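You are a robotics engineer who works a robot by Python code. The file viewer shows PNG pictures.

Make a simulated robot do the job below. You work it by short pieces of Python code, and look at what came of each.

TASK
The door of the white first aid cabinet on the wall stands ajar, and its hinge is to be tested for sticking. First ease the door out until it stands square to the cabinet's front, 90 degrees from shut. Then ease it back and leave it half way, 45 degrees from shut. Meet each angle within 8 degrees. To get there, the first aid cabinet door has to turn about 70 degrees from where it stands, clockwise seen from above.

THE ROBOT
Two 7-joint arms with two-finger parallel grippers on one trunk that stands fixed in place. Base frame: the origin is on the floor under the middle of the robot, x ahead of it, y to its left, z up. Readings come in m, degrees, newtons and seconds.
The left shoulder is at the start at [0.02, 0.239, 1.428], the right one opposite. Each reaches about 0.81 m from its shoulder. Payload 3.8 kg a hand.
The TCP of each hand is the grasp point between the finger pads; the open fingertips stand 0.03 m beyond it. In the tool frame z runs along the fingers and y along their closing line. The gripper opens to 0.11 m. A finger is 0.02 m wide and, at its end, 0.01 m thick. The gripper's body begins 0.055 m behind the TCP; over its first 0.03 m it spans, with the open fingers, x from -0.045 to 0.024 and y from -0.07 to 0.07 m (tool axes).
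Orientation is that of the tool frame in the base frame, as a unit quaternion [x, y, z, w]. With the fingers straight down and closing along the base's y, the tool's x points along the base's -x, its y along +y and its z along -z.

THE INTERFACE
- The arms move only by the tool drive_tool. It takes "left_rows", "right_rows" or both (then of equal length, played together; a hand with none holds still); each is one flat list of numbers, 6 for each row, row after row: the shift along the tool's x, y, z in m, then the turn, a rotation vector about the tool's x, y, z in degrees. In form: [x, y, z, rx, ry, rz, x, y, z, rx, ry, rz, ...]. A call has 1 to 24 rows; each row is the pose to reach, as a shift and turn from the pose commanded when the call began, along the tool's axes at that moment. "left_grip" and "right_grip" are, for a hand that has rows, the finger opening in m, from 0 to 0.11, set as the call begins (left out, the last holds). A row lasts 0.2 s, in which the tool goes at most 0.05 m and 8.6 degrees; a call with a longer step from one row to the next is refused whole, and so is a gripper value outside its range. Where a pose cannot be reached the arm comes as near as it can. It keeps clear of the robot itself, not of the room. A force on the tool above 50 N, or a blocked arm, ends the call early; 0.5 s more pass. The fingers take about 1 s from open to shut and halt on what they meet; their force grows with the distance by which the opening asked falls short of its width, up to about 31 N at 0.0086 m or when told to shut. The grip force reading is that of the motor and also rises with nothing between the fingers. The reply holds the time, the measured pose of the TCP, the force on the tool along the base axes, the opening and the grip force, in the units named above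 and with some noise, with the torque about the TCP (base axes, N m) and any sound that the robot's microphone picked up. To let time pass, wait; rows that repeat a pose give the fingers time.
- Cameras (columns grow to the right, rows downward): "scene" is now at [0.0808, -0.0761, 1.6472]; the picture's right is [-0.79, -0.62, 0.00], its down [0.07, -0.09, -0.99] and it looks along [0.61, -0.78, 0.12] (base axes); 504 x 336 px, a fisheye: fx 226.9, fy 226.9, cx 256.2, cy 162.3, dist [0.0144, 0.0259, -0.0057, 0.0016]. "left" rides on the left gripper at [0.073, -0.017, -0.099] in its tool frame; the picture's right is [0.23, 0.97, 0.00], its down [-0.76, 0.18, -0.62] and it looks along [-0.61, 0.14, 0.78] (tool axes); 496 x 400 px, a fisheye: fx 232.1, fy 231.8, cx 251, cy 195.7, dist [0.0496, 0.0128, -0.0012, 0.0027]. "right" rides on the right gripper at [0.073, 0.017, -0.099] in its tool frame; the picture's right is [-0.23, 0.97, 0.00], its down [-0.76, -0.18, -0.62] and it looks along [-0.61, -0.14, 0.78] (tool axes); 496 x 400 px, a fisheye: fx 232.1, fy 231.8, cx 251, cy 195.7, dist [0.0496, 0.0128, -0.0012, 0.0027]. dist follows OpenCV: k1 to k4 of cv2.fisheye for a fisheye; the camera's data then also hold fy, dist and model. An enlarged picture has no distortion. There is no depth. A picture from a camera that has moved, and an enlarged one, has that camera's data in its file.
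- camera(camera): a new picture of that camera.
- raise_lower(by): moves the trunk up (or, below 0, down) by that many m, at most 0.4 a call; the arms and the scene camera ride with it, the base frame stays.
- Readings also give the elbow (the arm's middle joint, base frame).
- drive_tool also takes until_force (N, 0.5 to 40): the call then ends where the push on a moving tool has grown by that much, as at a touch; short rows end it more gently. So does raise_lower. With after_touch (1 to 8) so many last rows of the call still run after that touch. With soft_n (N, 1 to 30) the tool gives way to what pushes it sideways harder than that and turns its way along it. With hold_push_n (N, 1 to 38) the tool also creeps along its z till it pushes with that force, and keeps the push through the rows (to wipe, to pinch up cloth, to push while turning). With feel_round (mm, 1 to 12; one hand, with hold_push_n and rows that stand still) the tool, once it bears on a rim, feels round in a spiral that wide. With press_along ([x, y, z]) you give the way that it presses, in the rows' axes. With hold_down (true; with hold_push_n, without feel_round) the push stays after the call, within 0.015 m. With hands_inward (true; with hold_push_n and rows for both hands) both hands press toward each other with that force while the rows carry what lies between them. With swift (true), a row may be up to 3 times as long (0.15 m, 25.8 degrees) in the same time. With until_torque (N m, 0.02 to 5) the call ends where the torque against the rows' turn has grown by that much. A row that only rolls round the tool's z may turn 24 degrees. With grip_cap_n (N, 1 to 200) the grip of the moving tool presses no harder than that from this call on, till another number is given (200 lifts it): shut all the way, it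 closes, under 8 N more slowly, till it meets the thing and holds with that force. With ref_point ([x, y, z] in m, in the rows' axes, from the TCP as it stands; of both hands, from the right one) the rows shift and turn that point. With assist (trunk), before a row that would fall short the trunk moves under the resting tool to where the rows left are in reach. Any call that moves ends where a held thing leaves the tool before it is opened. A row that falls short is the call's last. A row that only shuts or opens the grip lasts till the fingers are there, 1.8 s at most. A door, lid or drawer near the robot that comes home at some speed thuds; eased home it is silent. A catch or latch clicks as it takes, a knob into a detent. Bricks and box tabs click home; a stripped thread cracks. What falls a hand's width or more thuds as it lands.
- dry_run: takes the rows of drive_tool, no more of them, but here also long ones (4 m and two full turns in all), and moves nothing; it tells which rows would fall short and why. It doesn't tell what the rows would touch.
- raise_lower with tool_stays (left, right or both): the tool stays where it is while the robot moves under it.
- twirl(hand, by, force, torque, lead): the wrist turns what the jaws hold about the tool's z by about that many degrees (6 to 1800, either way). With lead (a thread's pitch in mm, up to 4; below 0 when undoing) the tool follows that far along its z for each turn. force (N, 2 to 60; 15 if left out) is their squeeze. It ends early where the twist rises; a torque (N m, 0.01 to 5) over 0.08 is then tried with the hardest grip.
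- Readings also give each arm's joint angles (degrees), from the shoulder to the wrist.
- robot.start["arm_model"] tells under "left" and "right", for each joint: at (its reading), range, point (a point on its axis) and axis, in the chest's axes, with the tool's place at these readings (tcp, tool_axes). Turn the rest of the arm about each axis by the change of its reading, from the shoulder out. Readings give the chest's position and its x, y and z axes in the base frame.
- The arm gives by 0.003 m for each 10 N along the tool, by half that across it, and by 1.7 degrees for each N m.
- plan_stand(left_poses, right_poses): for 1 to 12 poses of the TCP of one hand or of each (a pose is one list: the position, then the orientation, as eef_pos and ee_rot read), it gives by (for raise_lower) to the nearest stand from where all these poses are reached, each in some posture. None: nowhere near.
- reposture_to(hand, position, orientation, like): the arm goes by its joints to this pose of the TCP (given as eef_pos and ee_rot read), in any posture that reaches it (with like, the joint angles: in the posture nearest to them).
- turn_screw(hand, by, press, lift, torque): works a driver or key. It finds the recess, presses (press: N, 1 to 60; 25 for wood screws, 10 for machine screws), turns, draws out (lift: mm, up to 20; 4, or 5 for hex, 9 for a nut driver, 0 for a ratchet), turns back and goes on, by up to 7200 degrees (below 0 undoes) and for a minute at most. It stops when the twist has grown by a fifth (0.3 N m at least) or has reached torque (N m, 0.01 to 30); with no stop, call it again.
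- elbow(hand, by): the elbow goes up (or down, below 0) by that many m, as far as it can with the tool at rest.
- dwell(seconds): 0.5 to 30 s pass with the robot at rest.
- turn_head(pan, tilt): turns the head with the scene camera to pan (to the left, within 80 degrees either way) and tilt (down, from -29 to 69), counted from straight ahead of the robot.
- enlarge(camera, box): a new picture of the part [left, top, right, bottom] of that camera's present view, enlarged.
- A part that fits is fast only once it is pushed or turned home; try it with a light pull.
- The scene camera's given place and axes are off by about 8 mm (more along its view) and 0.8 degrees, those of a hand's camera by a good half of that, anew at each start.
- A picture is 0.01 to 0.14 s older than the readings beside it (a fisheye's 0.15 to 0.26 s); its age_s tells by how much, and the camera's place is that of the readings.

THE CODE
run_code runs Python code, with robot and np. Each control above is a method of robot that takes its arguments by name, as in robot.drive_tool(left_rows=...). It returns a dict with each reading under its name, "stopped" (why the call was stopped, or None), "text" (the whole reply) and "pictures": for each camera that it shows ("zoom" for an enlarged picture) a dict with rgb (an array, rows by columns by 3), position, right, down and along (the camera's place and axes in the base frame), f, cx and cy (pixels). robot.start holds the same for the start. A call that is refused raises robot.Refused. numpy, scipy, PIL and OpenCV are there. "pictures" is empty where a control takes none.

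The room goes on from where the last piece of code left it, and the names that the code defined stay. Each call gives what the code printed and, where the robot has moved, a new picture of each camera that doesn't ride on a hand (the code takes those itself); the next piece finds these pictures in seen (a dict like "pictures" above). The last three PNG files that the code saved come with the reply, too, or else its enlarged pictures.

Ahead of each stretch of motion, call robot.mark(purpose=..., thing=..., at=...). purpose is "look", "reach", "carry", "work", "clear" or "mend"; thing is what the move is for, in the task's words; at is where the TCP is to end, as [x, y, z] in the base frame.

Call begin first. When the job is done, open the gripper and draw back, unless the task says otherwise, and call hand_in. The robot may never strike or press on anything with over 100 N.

Request:
begin()

```text
The code runs in /workdir/runs/start0.
t: 0.0
left_eef_pos: [0.2871, -0.0515, 1.6582]
left_ee_rot: [-0.001, 1.0, -0.001, 0.0]
left_wrist_force: [0.0, -0.3, 0.2]
left_torque: [0.03, -0.01, -0.04]
left_gripper_width: 0.1098
left_grip_force: 0.0
left_joint angles: [148.1, -3.6, -91.1, 55.6, -35.7, 115.2, -108.3]
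left_elbow: [0.1883, 0.1891, 1.7006]
right_eef_pos: [0.2221, -0.2793, 1.6596]
right_ee_rot: [0.0, 1.0, 0.0, 0.002]
right_wrist_force: [0.3, -0.1, 1.0]
right_torque: [0.02, 0.01, -0.03]
right_gripper_width: 0.1101
right_grip_force: 0.0
right_joint angles: [8.4, 143.0, 37.4, 93.6, -25.1, 115.2, -144.6]
right_elbow: [0.003, -0.4168, 1.6976]
trunk travel left (down, up): [-0.525, 0.045]
chest position: [-0.0006, -0.0, 1.4281]
chest axes: [[1.0, 0.0, 0.0], [0.0, 1.0, 0.0], [0.0, 0.0, 1.0]]
head pan, tilt: [-51.9, -6.9]
at 0 s; pictures: scene
```

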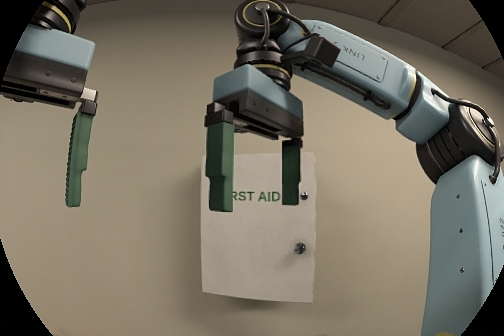

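```python
import json
from PIL import Image
print(robot.start.keys())
for k,v in robot.start.items():
    if k not in('pictures','text'): print(k,v)
P={}
for c in ['scene','left','right']:
    r=robot.camera(camera=c)
    p=r['pictures'][c]
    P[c]=p
    print(c,{k:v for k,v in p.items() if k!='rgb'})
    Image.fromarray(p['rgb']).resize((p['rgb'].shape[1]*2,p['rgb'].shape[0]*2),Image.LANCZOS).save(f'{c}0.png')
```

```text
dict_keys(['stopped', 'text', 't', 'left_eef_pos', 'left_ee_rot', 'left_wrist_force', 'left_torque', 'left_gripper_width', 'left_grip_force', 'left_joint angles', 'left_elbow', 'right_eef_pos', 'right_ee_rot', 'right_wrist_force', 'right_torque', 'right_gripper_width', 'right_grip_force', 'right_joint angles', 'right_elbow', 'trunk travel left (down, up)', 'chest position', 'chest axes', 'head pan, tilt', 'pictures', 'arm_model'])
stopped None
t 0.0
left_eef_pos [0.2871, -0.0515, 1.6582]
left_ee_rot [-0.001, 1.0, -0.001, 0.0]
left_wrist_force [0.0, -0.3, 0.2]
left_torque [0.03, -0.01, -0.04]
left_gripper_width 0.1098
left_grip_force 0.0
left_joint angles [148.1, -3.6, -91.1, 55.6, -35.7, 115.2, -108.3]
left_elbow [0.1883, 0.1891, 1.7006]
right_eef_pos [0.2221, -0.2793, 1.6596]
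right_ee_rot [0.0, 1.0, 0.0, 0.002]
right_wrist_force [0.3, -0.1, 1.0]
right_torque [0.02, 0.01, -0.03]
right_gripper_width 0.1101
right_grip_force 0.0
right_joint angles [8.4, 143.0, 37.4, 93.6, -25.1, 115.2, -144.6]
right_elbow [0.003, -0.4168, 1.6976]
trunk travel left (down, up) [-0.525, 0.045]
chest position [-0.0006, -0.0, 1.4281]
chest axes [[1.0, 0.0, 0.0], [0.0, 1.0, 0.0], [0.0, 0.0, 1.0]]
head pan, tilt [-51.9, -6.9]
arm_model {'left': {'at': [148.08, -3.58, -91.12, 55.56, -35.67, 115.16, -108.28], 'range': [[-66.0, 170.0], [-23.0, 147.0], [-147.0, 147.0], [2.0, 144.0], [-164.0, 164.0], [-115.0, 115.0], [-172.0, 172.0]], 'point': [[0.02, 0.1698, 0.0], [0.02, 0.2388, 0.0], [0.071, 0.2328, 0.0819], [0.1896, 0.1891, 0.2712], [0.2299, 0.1226, 0.3336], [0.2875, -0.0511, 0.42], [0.2876, -0.0512, 0.365]], 'axis': [[0.0, -1.0, 0.0], [-0.8488, 0.0, 0.5287], [-0.5277, 0.0625, -0.8472], [0.8493, 0.0196, -0.5275], [-0.2849, 0.8583, -0.4267], [0.9491, 0.3149, -0.0002], [-0.0004, 0.0017, 1.0]], 'slides': [False, False, False, False, False, False, False], 'tcp': [0.2876, -0.0515, 0.23], 'tool_axes': [[-1.0, -0.0013, -0.0004], [-0.0013, 1.0, -0.0017], [0.0004, -0.0017, -1.0]]}, 'right': {'at': [8.38, 143.02, 37.43, 93.62, -25.15, 115.16, -144.62], 'range': [[-66.0, 170.0], [-23.0, 147.0], [-147.0, 147.0], [2.0, 144.0], [-164.0, 164.0], [-115.0, 115.0], [-172.0, 172.0]], 'point': [[0.02, -0.1698, 0.0], [0.02, -0.2388, 0.0], [0.0087, -0.297, 0.0764], [0.0041, -0.4184, 0.2689], [0.0723, -0.3855, 0.3338], [0.2217, -0.2797, 0.4201], [0.2218, -0.2797, 0.3651]], 'axis': [[0.0, -1.0, 0.0], [-0.9893, 0.0, -0.1458], [-0.1165, -0.6015, 0.7903], [-0.6709, 0.6344, 0.3839], [0.7382, 0.5225, 0.4266], [-0.5776, 0.8163, -0.0005], [0.0016, 0.0005, -1.0]], 'slides': [False, False, False, False,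 False, False, False], 'tcp': [0.222, -0.2796, 0.2301], 'tool_axes': [[-1.0, 0.0017, -0.0016], [0.0017, 1.0, 0.0005], [0.0016, 0.0005, -1.0]]}}
scene {'position': array([ 0.0808, -0.0761,  1.6472]), 'right': array([-0.7865, -0.6176,  0.    ]), 'down': array([ 0.0742, -0.0945, -0.9928]), 'along': array([ 0.6131, -0.7808,  0.1201]), 'f': 226.9, 'cx': 256.2, 'cy': 162.3, 'fy': 226.9, 'dist': array([ 0.0144,  0.0259, -0.0057,  0.0016]), 'model': 'fisheye', 'age_s': 0.232}
left {'position': array([ 0.2132, -0.0681,  1.7561]), 'right': array([-0.2283,  0.9736, -0.0027]), 'down': array([0.7609, 0.1802, 0.6235]), 'along': array([ 0.6075,  0.1403, -0.7819]), 'f': 232.1, 'cx': 251.0, 'cy': 195.7, 'fy': 231.8, 'dist': array([ 0.0496,  0.0128, -0.0012,  0.0027]), 'model': 'fisheye', 'age_s': 0.245}
right {'position': array([ 0.1493, -0.2635,  1.7582]), 'right': array([0.2279, 0.9737, 0.001 ]), 'down': array([ 0.7601, -0.1785,  0.6248]), 'along': array([ 0.6085, -0.1416, -0.7808]), 'f': 232.1, 'cx': 251.0, 'cy': 195.7, 'fy': 231.8, 'dist': array([ 0.0496,  0.0128, -0.0012,  0.0027]), 'model': 'fisheye', 'age_s': 0.234}
at 0 s; pictures: scene0.png, left0.png, right0.png
```

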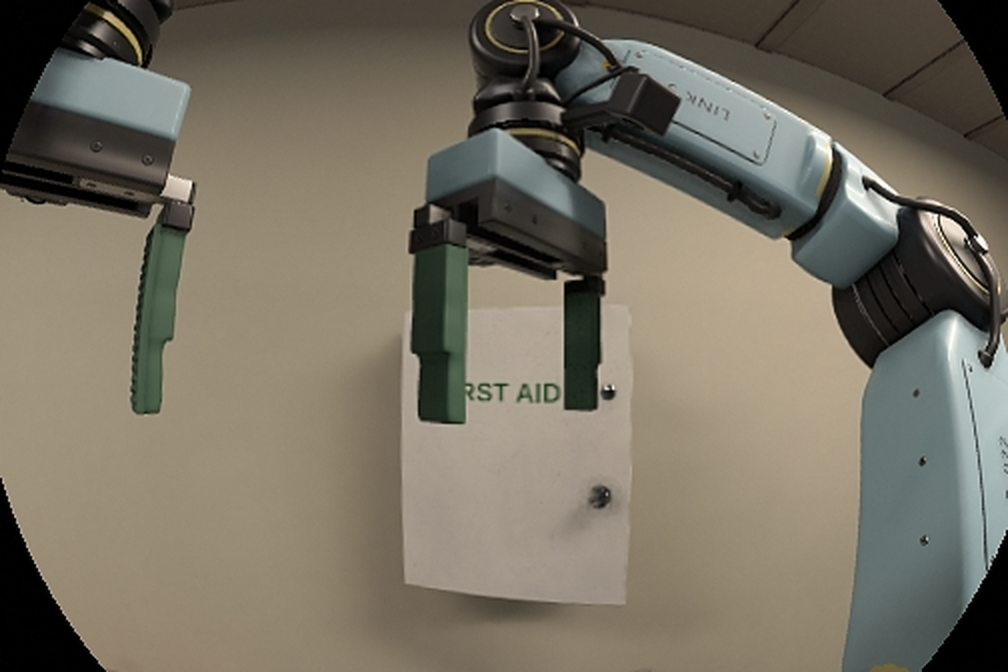

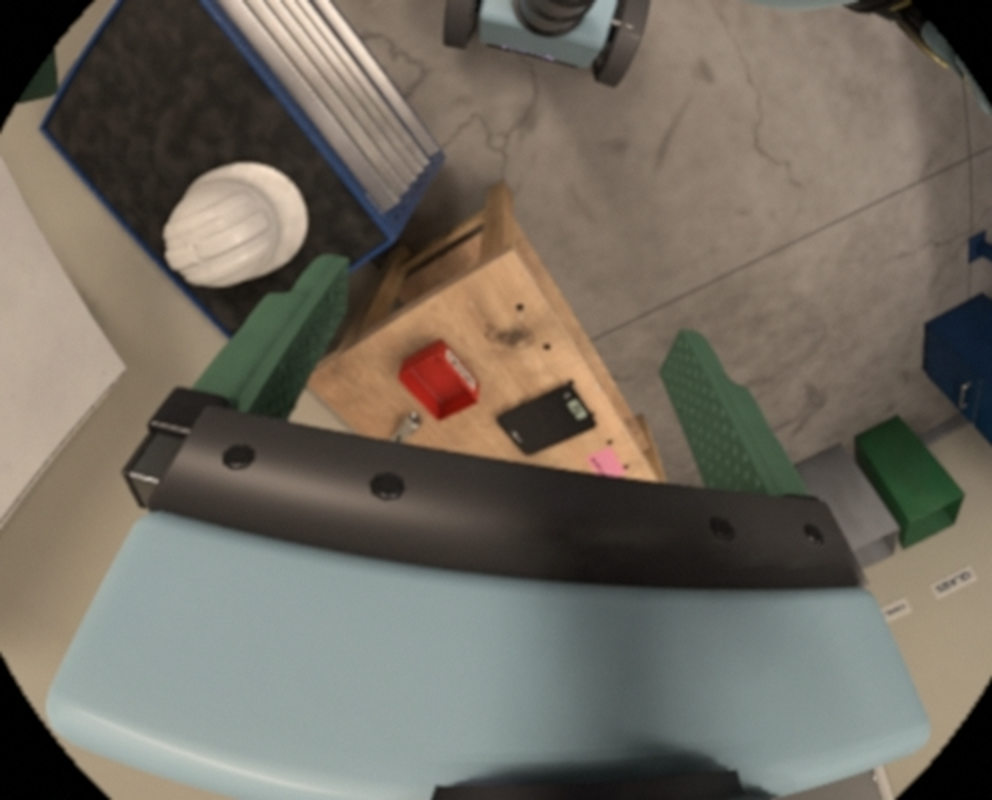

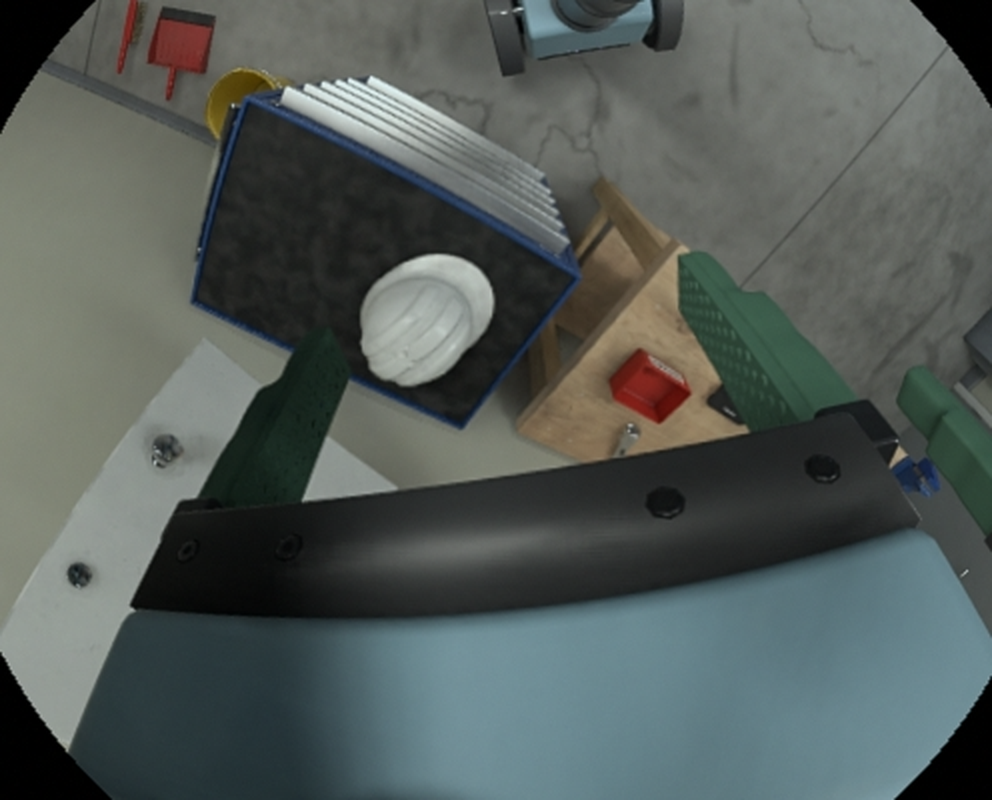

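```python
Z={}
def zoom(name,cam,box):
    r=robot.enlarge(camera=cam,box=box)
    p=r['pictures']['zoom']; Z[name]=p
    print(name,p['rgb'].shape,{k:v for k,v in p.items() if k!='rgb'})
    Image.fromarray(p['rgb']).save(name+'.png')
    return p
zoom('s1','scene',[180,135,340,320])
zoom('r1','right',[0,150,150,330])
zoom('l1','left',[0,60,130,290]);
```

```text
s1 (504, 504, 3) {'position': array([ 0.0808, -0.0761,  1.6472]), 'right': array([-0.7865, -0.6176,  0.    ]), 'down': array([ 0.0742, -0.0945, -0.9928]), 'along': array([ 0.6131, -0.7808,  0.1201]), 'f': 509.3, 'cx': 240.3, 'cy': 64.2, 'age_s': 0.232}
r1 (496, 496, 3) {'position': array([ 0.1493, -0.2635,  1.7582]), 'right': array([0.2279, 0.9737, 0.001 ]), 'down': array([ 0.7601, -0.1785,  0.6248]), 'along': array([ 0.6085, -0.1416, -0.7808]), 'f': 203.1, 'cx': 435.4, 'cy': 60.2, 'age_s': 0.234}
l1 (496, 496, 3) {'position': array([ 0.2132, -0.0681,  1.7561]), 'right': array([-0.2283,  0.9736, -0.0027]), 'down': array([0.7609, 0.1802, 0.6235]), 'along': array([ 0.6075,  0.1403, -0.7819]), 'f': 177.6, 'cx': 380.7, 'cy': 380.7, 'age_s': 0.245}
at 0 s; pictures: s1.png, r1.png, l1.png
```

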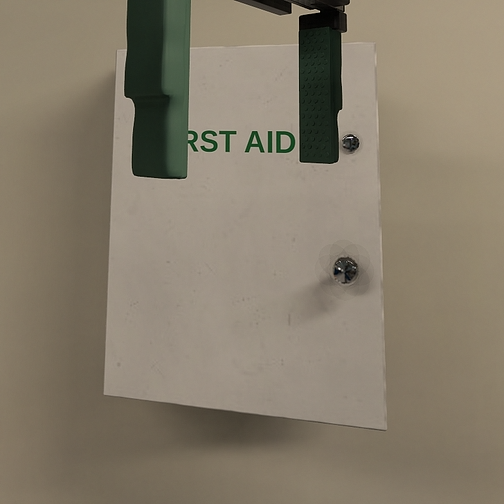

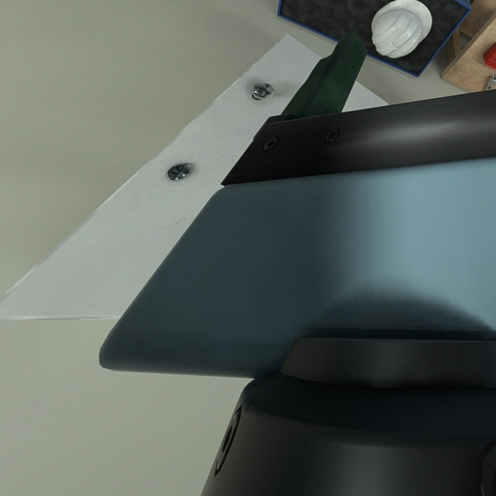

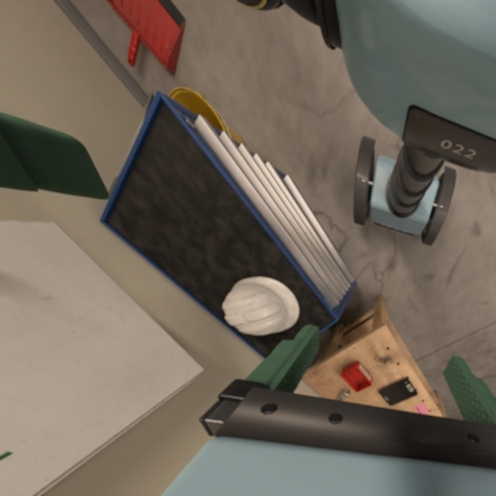

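```python
import cv2
np.set_printoptions(precision=4,suppress=True)
def ray(p,u,v):
    if p.get('model')=='fisheye':
        K=np.array([[p['f'],0,p['cx']],[0,p['fy'],p['cy']],[0,0,1.]])
        xd=(u-p['cx'])/p['f']; yd=(v-p['cy'])/p['fy']; rd=np.hypot(xd,yd)
        k=p['dist']; th=rd
        for i in range(30):
            f=th*(1+k[0]*th**2+k[1]*th**4+k[2]*th**6+k[3]*th**8)-rd
            df=1+3*k[0]*th**2+5*k[1]*th**4+7*k[2]*th**6+9*k[3]*th**8
            th-=f/df
        s=np.sin(th)/max(rd,1e-9)
        d=np.array([xd*s,yd*s,np.cos(th)])
    else:
        d=np.array([(u-p['cx'])/p['f'],(v-p['cy'])/p['f'],1.])
    w=d[0]*np.array(p['right'])+d[1]*np.array(p['down'])+d[2]*np.array(p['along'])
    return np.array(p['position']),w/np.linalg.norm(w)
def proj(p,X):
    q=np.array(X)-p['position']; x,y,z=q@p['right'],q@p['down'],q@p['along']
    if p.get('model')=='fisheye':
        r=np.hypot(x,y); th=np.arctan2(r,z);k=p['dist']
        rd=th*(1+k[0]*th**2+k[1]*th**4+k[2]*th**6+k[3]*th**8)
        return np.array([p['cx']+p['f']*rd*x/r,p['cy']+p['fy']*rd*y/r])
    return np.array([p['cx']+p['f']*x/z,p['cy']+p['f']*y/z])
def tri(*rs):
    A=np.zeros((3,3));b=np.zeros(3)
    for o,d in rs:
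        M=np.eye(3)-np.outer(d,d);A+=M;b+=M@o
    X=np.linalg.solve(A,b)
    return X,[round(float(np.linalg.norm(np.cross(X-o,d))),4) for o,d in rs]
print('knob',tri(ray(Z['s1'],345,270),ray(Z['r1'],261,92)))
print('lock',tri(ray(Z['s1'],351,143),ray(Z['r1'],179,172)))
print('BR',tri(ray(Z['s1'],387,430),ray(Z['r1'],288,34),ray(Z['l1'],53,222)))
print('BR',tri(ray(Z['s1'],387,430),ray(Z['r1'],288,34)))
print('BL',tri(ray(Z['s1'],104,394),ray(Z['l1'],203,370)))
print('TR',tri(ray(Z['s1'],374,42),ray(Z['r1'],-12,319)))
L=P['left'];R=P['right']
print('chest corners')
print(tri(ray(L,42/2,128/2),ray(R,192/2,300/2)))
print(tri(ray(L,394/2,240/2),ray(R,581/2,277/2)))
print('bench',tri(ray(L,310/2,378/2),ray(R,516/2,429/2)),tri(ray(L,515/2,247/2),ray(R,678/2,241/2)))
def onz(r,z): o,d=r; return o+d*(z-o[2])/d[2]
print('skirting',onz(ray(R,50/2,66/2),0.0),onz(ray(R,210/2,135/2),0.0))
for z in [0.85,0.9,0.95,1.0]:
    print(z,[onz(ray(R,u/2,v/2),z)[:2] for u,v in [(192,300),(462,428),(581,277),(246,98)]])
```

```text
knob (array([ 0.3849, -0.6917,  1.465 ]), [0.0081, 0.0081])
lock (array([ 0.3828, -0.7115,  1.624 ]), [0.0072, 0.0072])
BR (array([ 0.3406, -0.7071,  1.2874]), [0.01, 0.0065, 0.0047])
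BR (array([ 0.3491, -0.7216,  1.2763]), [0.0076, 0.0076])
BL (array([ 0.6384, -0.5156,  1.3151]), [0.0064, 0.0064])
TR (array([ 0.3551, -0.7296,  1.7606]), [0.006, 0.006])
chest corners
(array([ 0.3985, -1.0817,  0.8746]), [0.0022, 0.0022])
(array([ 0.5454, -0.1989,  0.9394]), [0.0014, 0.0014])
bench (array([ 1.0935, -0.4395,  0.7335]), [0.0048, 0.0048]) (array([0.5579, 0.037 , 0.8164]), [0.0028, 0.0028])
skirting [-0.6068 -2.0215  0.    ] [ 0.0125 -1.3977  0.    ]
0.85 [array([ 0.4033, -1.103 ]), array([ 0.9552, -0.5615]), array([ 0.5903, -0.1923]), array([ 0.0434, -0.7413])]
0.9 [array([ 0.3893, -1.0567]), array([ 0.9109, -0.5451]), array([ 0.566 , -0.1962]), array([ 0.0492, -0.715 ])]
0.95 [array([ 0.3753, -1.0105]), array([ 0.8665, -0.5287]), array([ 0.5417, -0.2001]), array([ 0.055 , -0.6887])]
1.0 [array([ 0.3613, -0.9643]), array([ 0.8221, -0.5123]), array([ 0.5174, -0.204 ]), array([ 0.0609, -0.6624])]
at 0 s; pictures: none, as the robot has not moved
```

```python
zoom('s2','scene',[190,270,260,320])
zoom('s3','scene',[280,225,330,315])
zoom('s4','scene',[190,140,330,200])
for z in [1.26,1.28,1.30,1.32]:
    a=onz(ray(Z['s1'],104,394),z);b=onz(ray(Z['s1'],387,430),z)
    print(z,a,b,np.linalg.norm(a-b),np.degrees(np.arctan2(*(a-b)[[1,0]])))
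    a=onz(ray(Z['l1'],203,370),z);b=onz(ray(Z['l1'],53,222),z)
    print('  L',a,b,np.linalg.norm(a-b),np.degrees(np.arctan2(*(a-b)[[1,0]])))
    a=onz(ray(Z['r1'],388,104),z);b=onz(ray(Z['r1'],288,34),z)
    print('  R',a,b,np.degrees(np.arctan2(*(a-b)[[1,0]])))
```

```text
s2 (504, 504, 3) {'position': array([ 0.0808, -0.0761,  1.6472]), 'right': array([-0.7865, -0.6176,  0.    ]), 'down': array([ 0.0742, -0.0945, -0.9928]), 'along': array([ 0.6131, -0.7808,  0.1201]), 'f': 1344.9, 'cx': 477.3, 'cy': -661.3, 'age_s': 0.232}
s3 (504, 504, 3) {'position': array([ 0.0808, -0.0761,  1.6472]), 'right': array([-0.7865, -0.6176,  0.    ]), 'down': array([ 0.0742, -0.0945, -0.9928]), 'along': array([ 0.6131, -0.7808,  0.1201]), 'f': 946.9, 'cx': 14.1, 'cy': -269.5, 'age_s': 0.232}
s4 (504, 504, 3) {'position': array([ 0.0808, -0.0761,  1.6472]), 'right': array([-0.7865, -0.6176,  0.    ]), 'down': array([ 0.0742, -0.0945, -0.9928]), 'along': array([ 0.6131, -0.7808,  0.1201]), 'f': 784.7, 'cx': 237.2, 'cy': 223.9, 'age_s': 0.232}
1.26 [ 0.7264 -0.5773  1.26  ] [ 0.368  -0.7464  1.26  ] 0.39626005905265677 25.266731632258832
  L [ 0.6931 -0.5812  1.26  ] [ 0.3429 -0.7439  1.26  ] 0.3861220714788222 24.917793236234253
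  R [ 0.7037 -0.5775  1.26  ] [ 0.3487 -0.7404  1.26  ] 24.644548962104636
1.28 [ 0.693  -0.5514  1.28  ] [ 0.3532 -0.7118  1.28  ] 0.37579208079580456 25.26673163225882
  L [ 0.6737 -0.5605  1.28  ] [ 0.3377 -0.7166  1.28  ] 0.370555771479676 24.917793236234257
  R [ 0.6815 -0.5649  1.28  ] [ 0.3407 -0.7212  1.28  ] 24.64454896210465
1.3 [ 0.6597 -0.5255  1.3   ] [ 0.3383 -0.6772  1.3   ] 0.3553241025389524 25.26673163225882
  L [ 0.6544 -0.5398  1.3   ] [ 0.3325 -0.6894  1.3   ] 0.3549894714805297 24.917793236234267
  R [ 0.6592 -0.5523  1.3   ] [ 0.3327 -0.7021  1.3   ] 24.64454896210462
1.32 [ 0.6263 -0.4996  1.32  ] [ 0.3235 -0.6426  1.32  ] 0.33485612428210026 25.266731632258804
  L [ 0.6351 -0.5191  1.32  ] [ 0.3272 -0.6621  1.32  ] 0.3394231714813834 24.917793236234242
  R [ 0.637  -0.5397  1.32  ] [ 0.3247 -0.683   1.32  ] 24.644548962104633
at 0 s; pictures: s2.png, s3.png, s4.png
```

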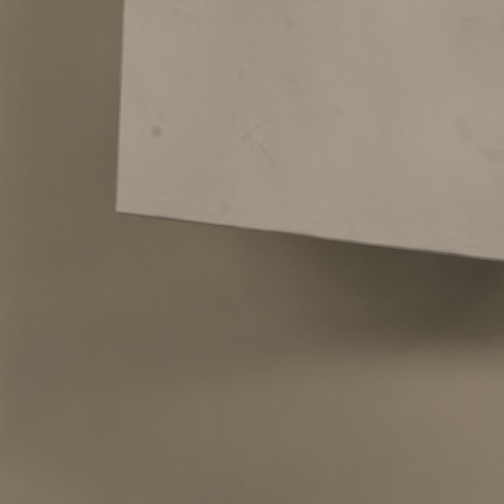

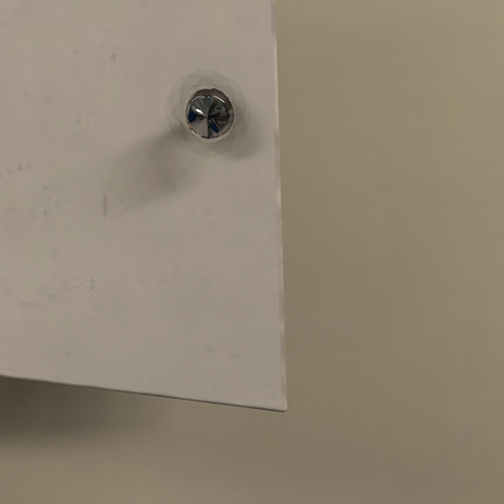

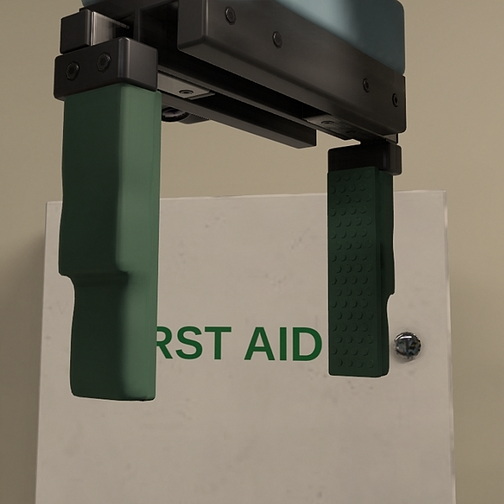

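```python
from scipy.spatial.transform import Rotation as Rot, Slerp
from scipy.optimize import least_squares
AM=robot.start['arm_model']['right']; CH=np.array(robot.start['chest position'])
q0=np.array(AM['at']); rng=np.array(AM['range'])
def fk(q,full=False):
    Rm=np.eye(3); t=np.zeros(3); pts=[]
    for i in range(7):
        a=np.array(AM['axis'][i]);a/=np.linalg.norm(a);p=np.array(AM['point'][i])
        pts.append(Rm@p+t+CH)
        Ri=Rot.from_rotvec(a*np.radians(q[i]-q0[i])).as_matrix()
        t=t+Rm@(p-Ri@p); Rm=Rm@Ri
    pos=Rm@np.array(AM['tcp'])+t+CH; Rt=Rm@np.array(AM['tool_axes']).T
    return (pos,Rt,pts) if full else (pos,Rt)
def ik(pos,Rt,qi,w=0.002):
    def res(q):
        p,R_=fk(q)
        return np.r_[(p-pos)*10,Rot.from_matrix(R_@Rt.T).as_rotvec()*2,w*np.radians(q-qi)]
    s=least_squares(res,np.clip(qi,rng[:,0]+3.1,rng[:,1]-3.1),bounds=(rng[:,0]+3,rng[:,1]-3),x_scale=57)
    return s.x,np.linalg.norm(s.fun[:6])
def toolR(phi,side,pitch=0):
    # z horizontal at heading phi, y vertical; side=+1: camera (tool x) to the hand's left
    z=np.array([np.cos(np.radians(phi))*np.cos(np.radians(pitch)),np.sin(np.radians(phi))*np.cos(np.radians(pitch)),-np.sin(np.radians(pitch))])
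    x=side*np.array([-np.sin(np.radians(phi)),np.cos(np.radians(phi)),0]); y=np.cross(z,x)
    return np.c_[x,y,z]
def Rz(a): return Rot.from_euler('z',a,degrees=True).as_matrix()
H=np.array([0.68,-0.56,1.465]); K=np.array([0.378,-0.68,1.465])
for side in (1,-1):
  for phi in (-45,-30,-20,-10):
    Rt=toolR(phi,side); p=K-0.018*Rt[:,2]
    print('side',side,'phi',phi, 'rot from start',np.degrees(Rot.from_matrix(Rt@fk(q0)[1].T).magnitude()).round())
    for qi in (q0,np.array([10,30,0,90,0,0,0.])):
        q=qi.copy(); out=[]
        for a in np.arange(0,71,10):
            q,e=ik(H+Rz(-a)@(p-H),Rz(-a)@Rt,q)
            if a in(0,30,70): out.append((q.round().astype(int).tolist(),round(e,3),fk(q,True)[2][3].round(2).tolist()))
        print('   ',out)
```

```text
side 1 phi -45 rot from start 148.0
    [([167, 123, -128, 119, -161, 61, -55], np.float64(0.129), [0.0, -0.52, 1.27]), ([-16, 144, 2, 134, -129, 106, 49], np.float64(0.0), [0.12, -0.43, 1.67]), ([-41, 144, 43, 105, -102, 112, 47], np.float64(1.709), [0.22, -0.41, 1.62])]
    [([45, 16, 55, 119, 6, -73, 61], np.float64(0.0), [0.25, -0.35, 1.23]), ([42, -16, 26, 134, -66, -59, 87], np.float64(0.0), [0.25, -0.16, 1.21]), ([60, -18, 7, 69, -125, -110, 139], np.float64(0.0), [0.3, -0.14, 1.3])]
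side 1 phi -30 rot from start 138.0
    [([105, 116, -92, 115, -158, 32, -26], np.float64(0.0), [-0.09, -0.54, 1.4]), ([-6, 140, -7, 141, -145, 96, 46], np.float64(0.069), [0.07, -0.45, 1.67]), ([-41, 144, 44, 111, -112, 112, 40], np.float64(1.383), [0.21, -0.41, 1.62])]
    [([31, 30, 57, 115, 31, -75, 68], np.float64(0.0), [0.17, -0.42, 1.21]), ([47, -20, 36, 141, -41, -61, 64], np.float64(0.068), [0.26, -0.14, 1.23]), ([52, -20, 0, 85, -117, -98, 132], np.float64(0.0), [0.28, -0.13, 1.27])]
side 1 phi -20 rot from start 132.0
    [([112, 118, -95, 110, -129, 21, -57], np.float64(0.0), [-0.1, -0.54, 1.38]), ([8, 120, -12, 141, -159, 93, 25], np.float64(0.239), [0.03, -0.52, 1.59]), ([-41, 144, 45, 115, -118, 112, 37], np.float64(1.15), [0.21, -0.41, 1.62])]
    [([22, 38, 59, 110, 49, -72, 69], np.float64(0.0), [0.12, -0.46, 1.21]), ([54, -20, 44, 141, -27, -66, 51], np.float64(0.238), [0.28, -0.15, 1.26]), ([47, -20, -3, 95, -110, -91, 127], np.float64(0.0), [0.26, -0.13, 1.25])]
side 1 phi -10 rot from start 126.0
    [([82, 118, -80, 102, -17, 6, -159], np.float64(0.0), [-0.11, -0.54, 1.45]), ([10, 140, -29, 141, 11, -68, -134], np.float64(0.322), [0.0, -0.46, 1.67]), ([-41, 144, 45, 118, 57, -112, -144], np.float64(0.909), [0.21, -0.41, 1.62])]
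    [([16, 44, 61, 102, 65, -71, 64], np.float64(0.0), [0.09, -0.48, 1.23]), ([51, -6, 46, 141, -10, -84, 54], np.float64(0.322), [0.28, -0.22, 1.24]), ([43, -20, -6, 104, -102, -85, 122], np.float64(0.0), [0.25, -0.13, 1.23])]
side -1 phi -45 rot from start 98.0
    [([40, 121, -46, 118, -161, 51, -169], np.float64(0.28), [-0.06, -0.53, 1.55]), ([-16, 144, 2, 134, -129, 106, -131], np.float64(0.0), [0.12, -0.43, 1.67]), ([-41, 144, 43, 105, -102, 112, -133], np.float64(1.709), [0.22, -0.41, 1.62])]
    [([-13, 57, 49, 119, 12, -61, -50], np.float64(0.0), [0.0, -0.52, 1.27]), ([31, 40, -4, 134, -46, -112, -60], np.float64(0.0), [0.17, -0.44, 1.23]), ([60, -16, 3, 69, -123, -112, -43], np.float64(0.0), [0.3, -0.15, 1.3])]
side -1 phi -30 rot from start 105.0
    [([45, 125, -53, 114, -161, 26, -169], np.float64(0.383), [-0.09, -0.52, 1.56]), ([-6, 140, -7, 141, -145, 96, -134], np.float64(0.068), [0.07, -0.45, 1.67]), ([-41, 144, 44, 111, -112, 112, -140], np.float64(1.383), [0.21, -0.41, 1.62])]
    [([-27, 57, 63, 115, 36, -45, -63], np.float64(0.0), [-0.04, -0.52, 1.29]), ([-6, 108, 7, 141, 18, -112, 14], np.float64(0.068), [0.06, -0.54, 1.53]), ([-41, 144, 44, 111, 68, -112, 40], np.float64(1.383), [0.21, -0.41, 1.62])]
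side -1 phi -20 rot from start 109.0
    [([46, 126, -56, 108, -161, 9, -169], np.float64(0.449), [-0.09, -0.51, 1.56]), ([6, 125, -12, 141, -158, 92, -150], np.float64(0.239), [0.03, -0.51, 1.61]), ([-41, 144, 45, 115, -118, 112, -143], np.float64(1.15), [0.21, -0.41, 1.62])]
    [([-25, 56, 66, 110, 59, -41, -84], np.float64(0.0), [-0.04, -0.52, 1.28]), ([-32, 87, 44, 141, 7, -102, -10], np.float64(0.238), [0.04, -0.56, 1.42]), ([-41, 144, 45, 115, 62, -112, 37], np.float64(1.15), [0.21, -0.41, 1.62])]
side -1 phi -10 rot from start 114.0
    [([46, 125, -58, 101, -161, -8, -169], np.float64(0.507), [-0.09, -0.52, 1.55]), ([34, 116, -32, 141, -161, 75, -168], np.float64(0.335), [-0.03, -0.53, 1.55]), ([-41, 144, 45, 118, -123, 112, -144], np.float64(0.91), [0.21, -0.41, 1.62])]
    [([-6, 52, 63, 102, 75, -55, -109], np.float64(0.0), [0.02, -0.51, 1.25]), ([-18, 70, 42, 141, 10, -84, -29], np.float64(0.322), [0.01, -0.55, 1.33]), ([-41, 144, 45, 118, 57, -112, 36], np.float64(0.909), [0.21, -0.41, 1.62])]
at 0 s; pictures: none, as the robot has not moved
```

```python
def ikm(pos,Rt,qi):
    mid=rng.mean(1);half=(rng[:,1]-rng[:,0])/2
    def res(q):
        p,R_=fk(q)
        m=np.minimum(q-rng[:,0],rng[:,1]-q)
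        return np.r_[(p-pos)*30,Rot.from_matrix(R_@Rt.T).as_rotvec()*6,0.002*np.radians(q-qi),0.03*np.exp(-m/12)]
    s=least_squares(res,np.clip(qi,rng[:,0]+1.1,rng[:,1]-1.1),bounds=(rng[:,0]+1,rng[:,1]-1),x_scale=57)
    return s.x,np.linalg.norm(s.fun[:6])
for side in (1,-1):
  for ph0,ph1 in [(-65,-90),(-55,-90),(-50,-95),(-50,-105),(-45,-115)]:
    print('side',side,ph0,ph1)
    for qi in (q0,np.array([10,30,0,90,0,0,0.])):
        q=qi.copy(); out=[]; mm=99;em=0
        for a in np.arange(0,71,10):
            Rt=toolR(ph0+(ph1-ph0)*a/70,side)
            q,e=ikm(H+Rz(-a)@(K-H)-0.018*Rt[:,2],Rt,q)
            mm=min(mm,np.minimum(q-rng[:,0],rng[:,1]-q).min());em=max(em,e)
            if a in(0,30,50,70): out.append((q.round().astype(int).tolist()))
        print('   ',round(mm),round(em,2),out)
```

```text
side 1 -65 -90
    1 3.16 [[-1, 134, -28, 118, -159, 73, 42], [-17, 140, 4, 134, -131, 110, 47], [-29, 146, 27, 126, -114, 114, 47], [-42, 146, 45, 113, -117, 114, 38]]
    10 0.0 [[40, 16, 41, 118, -25, -64, 85], [34, 8, 12, 134, -62, -84, 100], [39, -1, -7, 122, -88, -93, 110], [49, -10, -13, 95, -101, -102, 124]]
side 1 -55 -90
    1 3.16 [[1, 139, -34, 119, -163, 62, 48], [-13, 137, 2, 137, -137, 107, 44], [-28, 146, 26, 128, -116, 114, 47], [-42, 146, 45, 113, -117, 114, 38]]
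    7 0.0 [[40, 18, 47, 120, -9, -67, 75], [33, 8, 14, 137, -54, -84, 97], [38, -1, -7, 124, -85, -92, 108], [49, -10, -13, 95, -101, -102, 124]]
side 1 -50 -95
    1 3.5 [[88, 108, -77, 119, -163, 62, -13], [-12, 137, 1, 138, -138, 107, 44], [-29, 146, 27, 127, -114, 114, 47], [-42, 146, 45, 111, -114, 114, 40]]
    6 0.0 [[39, 19, 49, 120, 0, -69, 72], [32, 9, 14, 138, -53, -84, 97], [38, -1, -7, 123, -87, -93, 109], [51, -12, -10, 90, -106, -103, 127]]
side 1 -50 -105
    1 4.17 [[88, 108, -77, 119, -163, 62, -13], [-16, 139, 3, 135, -133, 109, 46], [-29, 146, 27, 123, -110, 114, 47], [-42, 146, 44, 107, -108, 114, 43]]
    8 0.0 [[39, 19, 49, 120, 0, -69, 72], [33, 8, 13, 135, -59, -84, 99], [40, -2, -6, 117, -94, -94, 113], [55, -14, -4, 80, -115, -107, 132]]
side 1 -45 -115
    1 4.8 [[169, 124, -129, 119, -163, 61, -55], [-17, 140, 4, 134, -131, 109, 46], [-30, 146, 26, 120, -107, 114, 47], [-42, 146, 43, 103, -101, 114, 48]]
    5 0.0 [[37, 22, 51, 119, 8, -71, 72], [34, 8, 12, 134, -61, -84, 100], [42, -3, -5, 112, -100, -95, 115], [60, -18, 6, 69, -125, -110, 138]]
side -1 -65 -90
    1 3.16 [[-1, 134, -28, 118, -158, 73, -138], [-17, 140, 4, 134, -131, 110, -133], [-29, 146, 27, 126, -114, 114, -133], [-42, 146, 45, 113, -117, 114, -142]]
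    10 0.0 [[17, 45, 29, 118, -17, -78, -58], [34, 8, 12, 134, -62, -84, -80], [39, -1, -7, 122, -88, -93, -70], [49, -10, -13, 95, -101, -102, -56]]
side -1 -55 -90
    1 3.16 [[1, 139, -34, 119, -163, 62, -132], [-13, 137, 2, 137, -137, 107, -136], [-28, 146, 26, 128, -116, 114, -133], [-42, 146, 45, 113, -117, 114, -142]]
    7 0.0 [[-3, 57, 39, 120, -1, -72, -46], [33, 9, 14, 137, -54, -84, -83], [38, -1, -7, 124, -85, -92, -72], [49, -10, -13, 95, -101, -102, -56]]
side -1 -50 -95
    1 3.5 [[41, 116, -46, 119, -163, 59, -171], [-12, 137, 1, 138, -138, 107, -136], [-29, 146, 27, 127, -114, 114, -133], [-42, 146, 45, 111, -114, 114, -140]]
    6 0.0 [[-8, 57, 44, 120, 6, -67, -48], [32, 9, 14, 138, -53, -84, -83], [38, -1, -7, 123, -87, -93, -71], [51, -12, -10, 90, -106, -103, -53]]
side -1 -50 -105
    1 4.17 [[41, 116, -46, 119, -163, 59, -171], [-16, 139, 3, 135, -133, 109, -134], [-29, 146, 27, 123, -110, 114, -133], [-42, 146, 44, 107, -108, 114, -137]]
    8 0.0 [[-8, 57, 44, 120, 6, -67, -48], [33, 8, 13, 135, -59, -84, -81], [40, -2, -6, 117, -94, -94, -67], [55, -14, -4, 80, -115, -107, -48]]
side -1 -45 -115
    1 4.8 [[44, 119, -49, 119, -163, 52, -171], [-17, 140, 4, 134, -131, 109, -134], [-30, 146, 26, 120, -107, 114, -133], [-42, 146, 43, 103, -101, 114, -132]]
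    5 0.0 [[-11, 56, 49, 119, 12, -61, -52], [34, 8, 12, 134, -61, -84, -80], [42, -3, -5, 112, -100, -95, -65], [60, -18, 6, 69, -125, -110, -42]]
at 0 s; pictures: none, as the robot has not moved
```

```python
nd=np.array([-0.423,0.906,0])
for pos,ph in [([0.39,-0.50,1.465],-58),([0.36,-0.52,1.465],-62)]:
    pos=np.array(pos);Rt=toolR(ph,-1)
    qg,e=ikm(pos,Rt,np.array([25,35,20,125,-30,-78,-60.]))
    print(qg.round(),e,fk(qg,True)[2][3])
    for s in np.linspace(0,1,11):
        p,R_,pts=fk(q0+(qg-q0)*s,True)
        a=fk(q0)[0];d=(pos-a)/np.linalg.norm(pos-a)
        print(round(s,1),p.round(3),R_[:,2].round(2),'door',round((p+0.03*R_[:,2]-H)@nd,3),'line',round(np.linalg.norm(np.cross(p-a,d)),3),'elbow',pts[3].round(2))
print(robot.plan_stand(right_poses=[list(pos)+list(Rot.from_matrix(Rt).as_quat())])['text'])
cur=robot.start
def pose(r): return np.array(r['right_eef_pos']),Rot.from_quat(r['right_ee_rot']).as_matrix()
def rows_for(p0,R0,poses):
    out=[]
    for p,R_ in poses:
        out+=list(R0.T@(p-p0))+list(Rot.from_matrix(R0.T@R_).as_rotvec(degrees=True))
    return [float(x) for x in out]
p0,R0=pose(cur)
r=robot.dry_run(right_rows=rows_for(p0,R0,[fk(q0+(qg-q0)*s) for s in np.linspace(0,1,25)[1:]]))
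print(r)
```

```text
[ 32.  13.  16. 136. -38. -83. -82.] 0.0001483232332485555 [ 0.2087 -0.3183  1.1778]
0.0 [ 0.221 -0.28   1.658] [ 0.  0. -1.] door 0.448 line 0.0 elbow [ 0.   -0.42  1.7 ]
0.1 [ 0.266 -0.288  1.647] [ 0.25  0.36 -0.9 ] door 0.428 line 0.032 elbow [ 0.   -0.47  1.65]
0.2 [ 0.306 -0.294  1.655] [ 0.45  0.64 -0.62] door 0.411 line 0.067 elbow [ 0.01 -0.52  1.59]
0.3 [ 0.336 -0.309  1.678] [ 0.58  0.79 -0.22] door 0.387 line 0.101 elbow [ 0.02 -0.55  1.52]
0.4 [ 0.354 -0.339  1.704] [0.62 0.76 0.21] door 0.351 line 0.13 elbow [ 0.04 -0.56  1.45]
0.5 [ 0.362 -0.383  1.721] [0.59 0.56 0.58] door 0.302 line 0.155 elbow [ 0.06 -0.56  1.39]
0.6 [ 0.365 -0.437  1.716] [0.53 0.22 0.82] door 0.244 line 0.17 elbow [ 0.09 -0.54  1.32]
0.7 [ 0.367 -0.489  1.684] [ 0.47 -0.18  0.86] door 0.186 line 0.167 elbow [ 0.12 -0.5   1.27]
0.8 [ 0.371 -0.524  1.626] [ 0.45 -0.54  0.71] door 0.142 line 0.14 elbow [ 0.16 -0.45  1.22]
0.9 [ 0.38  -0.531  1.548] [ 0.47 -0.79  0.4 ] door 0.126 line 0.083 elbow [ 0.18 -0.39  1.19]
1.0 [ 0.39  -0.5    1.465] [ 0.53 -0.85 -0.  ] door 0.147 line 0.0 elbow [ 0.21 -0.32  1.18]
[ 31.  13.  21. 138. -38. -83. -85.] 0.00022186063518362084 [ 0.2046 -0.3197  1.1752]
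0.0 [ 0.221 -0.28   1.658] [ 0.  0. -1.] door 0.448 line 0.0 elbow [ 0.   -0.42  1.7 ]
0.1 [ 0.265 -0.286  1.647] [ 0.25  0.35 -0.9 ] door 0.43 line 0.036 elbow [ 0.   -0.47  1.65]
0.2 [ 0.303 -0.29   1.656] [ 0.45  0.64 -0.62] door 0.416 line 0.071 elbow [ 0.01 -0.52  1.59]
0.3 [ 0.33  -0.303  1.681] [ 0.57  0.79 -0.22] door 0.395 line 0.103 elbow [ 0.02 -0.55  1.52]
0.4 [ 0.344 -0.332  1.71 ] [0.6  0.77 0.22] door 0.362 line 0.131 elbow [ 0.04 -0.56  1.45]
0.5 [ 0.348 -0.378  1.729] [0.57 0.57 0.6 ] door 0.314 line 0.155 elbow [ 0.06 -0.56  1.39]
0.6 [ 0.346 -0.434  1.727] [0.49 0.23 0.84] door 0.255 line 0.171 elbow [ 0.09 -0.54  1.32]
0.7 [ 0.342 -0.491  1.696] [ 0.42 -0.18  0.89] door 0.195 line 0.17 elbow [ 0.12 -0.5   1.27]
0.8 [ 0.343 -0.533  1.635] [ 0.39 -0.56  0.73] door 0.147 line 0.143 elbow [ 0.15 -0.45  1.22]
0.9 [ 0.35  -0.546  1.554] [ 0.4  -0.82  0.41] door 0.125 line 0.086 elbow [ 0.18 -0.39  1.19]
1.0 [ 0.36  -0.52   1.465] [ 0.47 -0.88 -0.  ] door 0.142 line 0.0 elbow [ 0.2  -0.32  1.18]
by: 0.0
{'stopped': None, 'text': 'right hand would fall short: row 17 (row 17: joint 6 at its end (1 is at the shoulder); short by 0.019 m and 231.0 degrees; another posture of the arm reaches the last pose; with assist the robot looks for a place from which the rows are in reach)', 'right hand would fall short': 'row 17 (row 17: joint 6 at its end (1 is at the shoulder); short by 0.019 m and 231.0 degrees; another posture of the arm reaches the last pose; with assist the robot looks for a place from which the rows are in reach)', 'pictures': {}}
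at 0 s; pictures: scene
```

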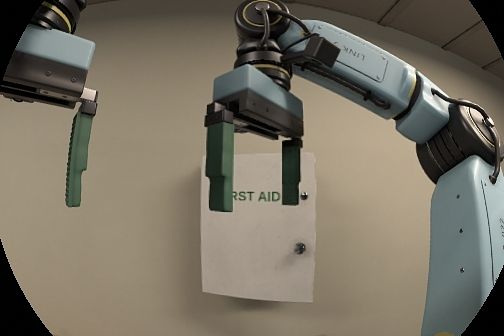

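```python
pos=np.array([0.355,-0.535,1.465]);Rt=toolR(-63,-1)
qg,e=ikm(pos,Rt,np.array([28,22,24,134,-30,-78,-75.]));print(qg.round())
robot.mark(purpose='reach',thing='knob of the first aid cabinet door',at=pos.tolist())
r=robot.reposture_to(hand='right',position=pos.tolist(),orientation=Rot.from_matrix(Rt).as_quat().tolist(),like=qg.tolist())
print(r['text']);cur=r
import time; time.sleep(0.4)
def snap(name,cam,scale=2):
    r=robot.camera(camera=cam);p=r['pictures'][cam];P[name]=p
    Image.fromarray(p['rgb']).resize((p['rgb'].shape[1]*scale,p['rgb'].shape[0]*scale),Image.LANCZOS).save(name+'.png')
    return p
snap('R1','right');snap('S1','scene');
```

```text
[ 31.  13.  24. 137. -37. -82. -86.]
t: 5.5
left_eef_pos: [0.2872, -0.0515, 1.6582]
left_ee_rot: [-0.001, 1.0, -0.001, 0.0]
left_wrist_force: [-0.3, -0.4, -0.4]
left_torque: [0.03, -0.02, -0.02]
left_gripper_width: 0.1098
left_grip_force: 0.1
left_joint angles: [148.0, -3.5, -91.1, 55.9, -35.7, 115.0, -108.2]
left_elbow: [0.1906, 0.1906, 1.6982]
right_eef_pos: [0.3543, -0.5349, 1.4656]
right_ee_rot: [0.164, -0.687, 0.688, -0.165]
right_wrist_force: [-0.3, 0.6, 0.1]
right_torque: [0.0, 0.04, 0.04]
right_gripper_width: 0.1101
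right_grip_force: 0.0
right_joint angles: [6.8, 105.4, -6.5, 137.3, 14.2, -107.2, 11.3]
right_elbow: [0.0383, -0.549, 1.5138]
trunk travel left (down, up): [-0.525, 0.045]
chest position: [-0.0002, 0.0004, 1.43]
chest axes: [[1.0, 0.0, 0.0], [0.0, 1.0, 0.0001], [0.0, -0.0001, 1.0]]
head pan, tilt: [-51.9, -6.9]
at 6 s; pictures: scene, R1.png, S1.png
```

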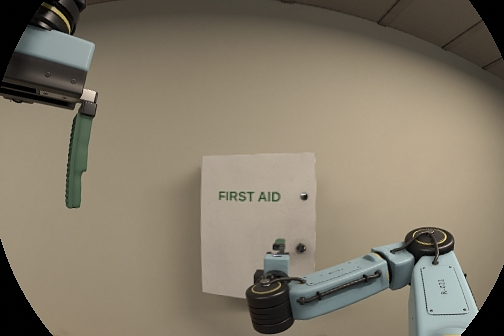

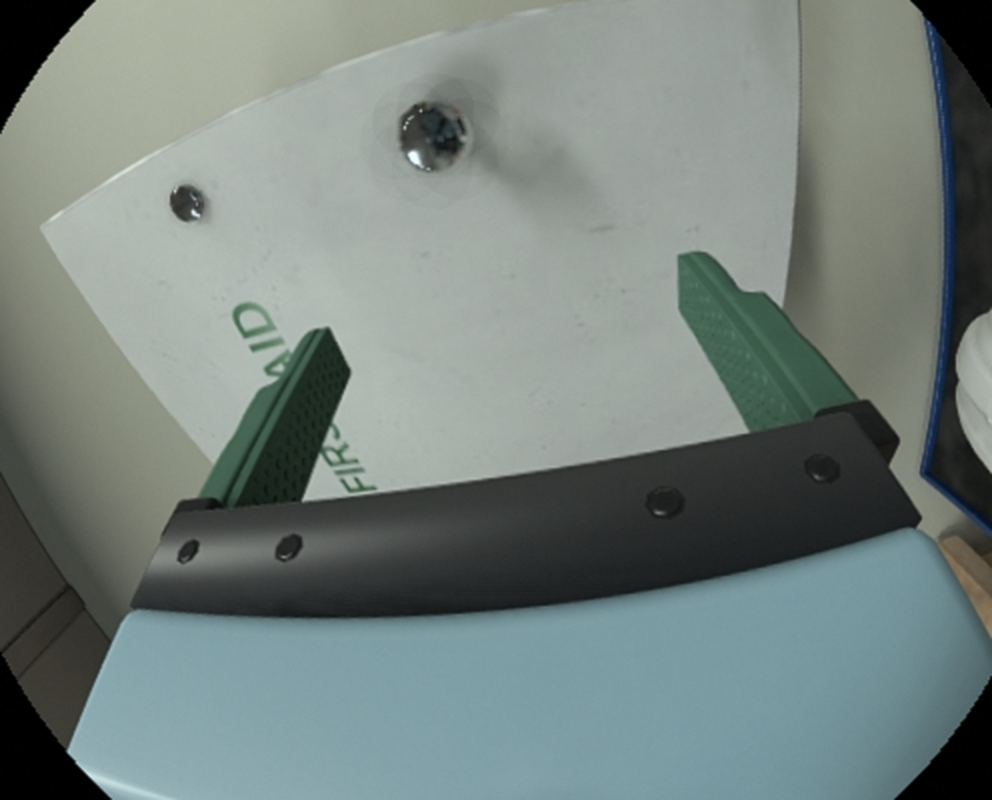

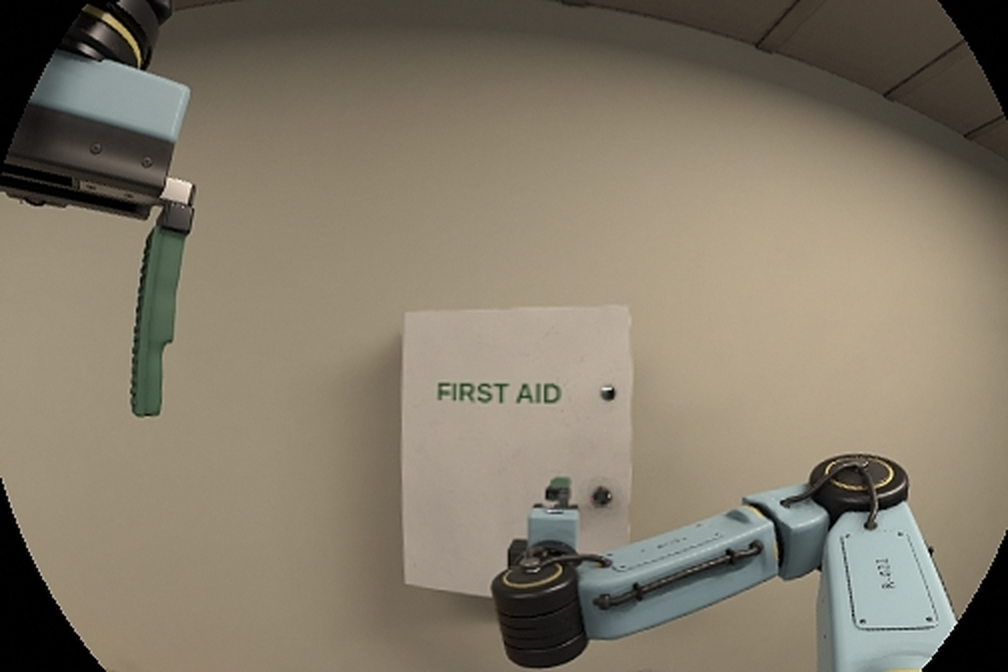

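```python
zoom('r2','right',[180,30,260,110])
zoom('r3','right',[10,70,130,150])
zoom('s5','scene',[190,140,330,310])
print({k:v for k,v in P['R1'].items() if k!='rgb'})
```

```text
r2 (496, 496, 3) {'position': array([ 0.2465, -0.4816,  1.4481]), 'right': array([ 0.2036,  0.1017, -0.9737]), 'down': array([0.3949, 0.9016, 0.1767]), 'along': array([ 0.8959, -0.4205,  0.1433]), 'f': 1039.3, 'cx': 416.1, 'cy': 895.6, 'age_s': 0.23}
r3 (496, 496, 3) {'position': array([ 0.2465, -0.4816,  1.4481]), 'right': array([ 0.2036,  0.1017, -0.9737]), 'down': array([0.3949, 0.9016, 0.1767]), 'along': array([ 0.8959, -0.4205,  0.1433]), 'f': 447.4, 'cx': 751.7, 'cy': 492.4, 'age_s': 0.23}
s5 (504, 504, 3) {'position': array([ 0.0807, -0.0763,  1.648 ]), 'right': array([-0.7865, -0.6176, -0.0001]), 'down': array([ 0.0742, -0.0944, -0.9928]), 'along': array([ 0.6131, -0.7808,  0.1201]), 'f': 570.5, 'cx': 239.5, 'cy': 58.2, 'age_s': 0.228}
{'position': array([ 0.2465, -0.4816,  1.4481]), 'right': array([ 0.2036,  0.1017, -0.9737]), 'down': array([0.3949, 0.9016, 0.1767]), 'along': array([ 0.8959, -0.4205,  0.1433]), 'f': 232.1, 'cx': 251.0, 'cy': 195.7, 'fy': 231.8, 'dist': array([ 0.0496,  0.0128, -0.0012,  0.0027]), 'model': 'fisheye', 'age_s': 0.23}
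at 6 s; pictures: r2.png, r3.png, s5.png
```

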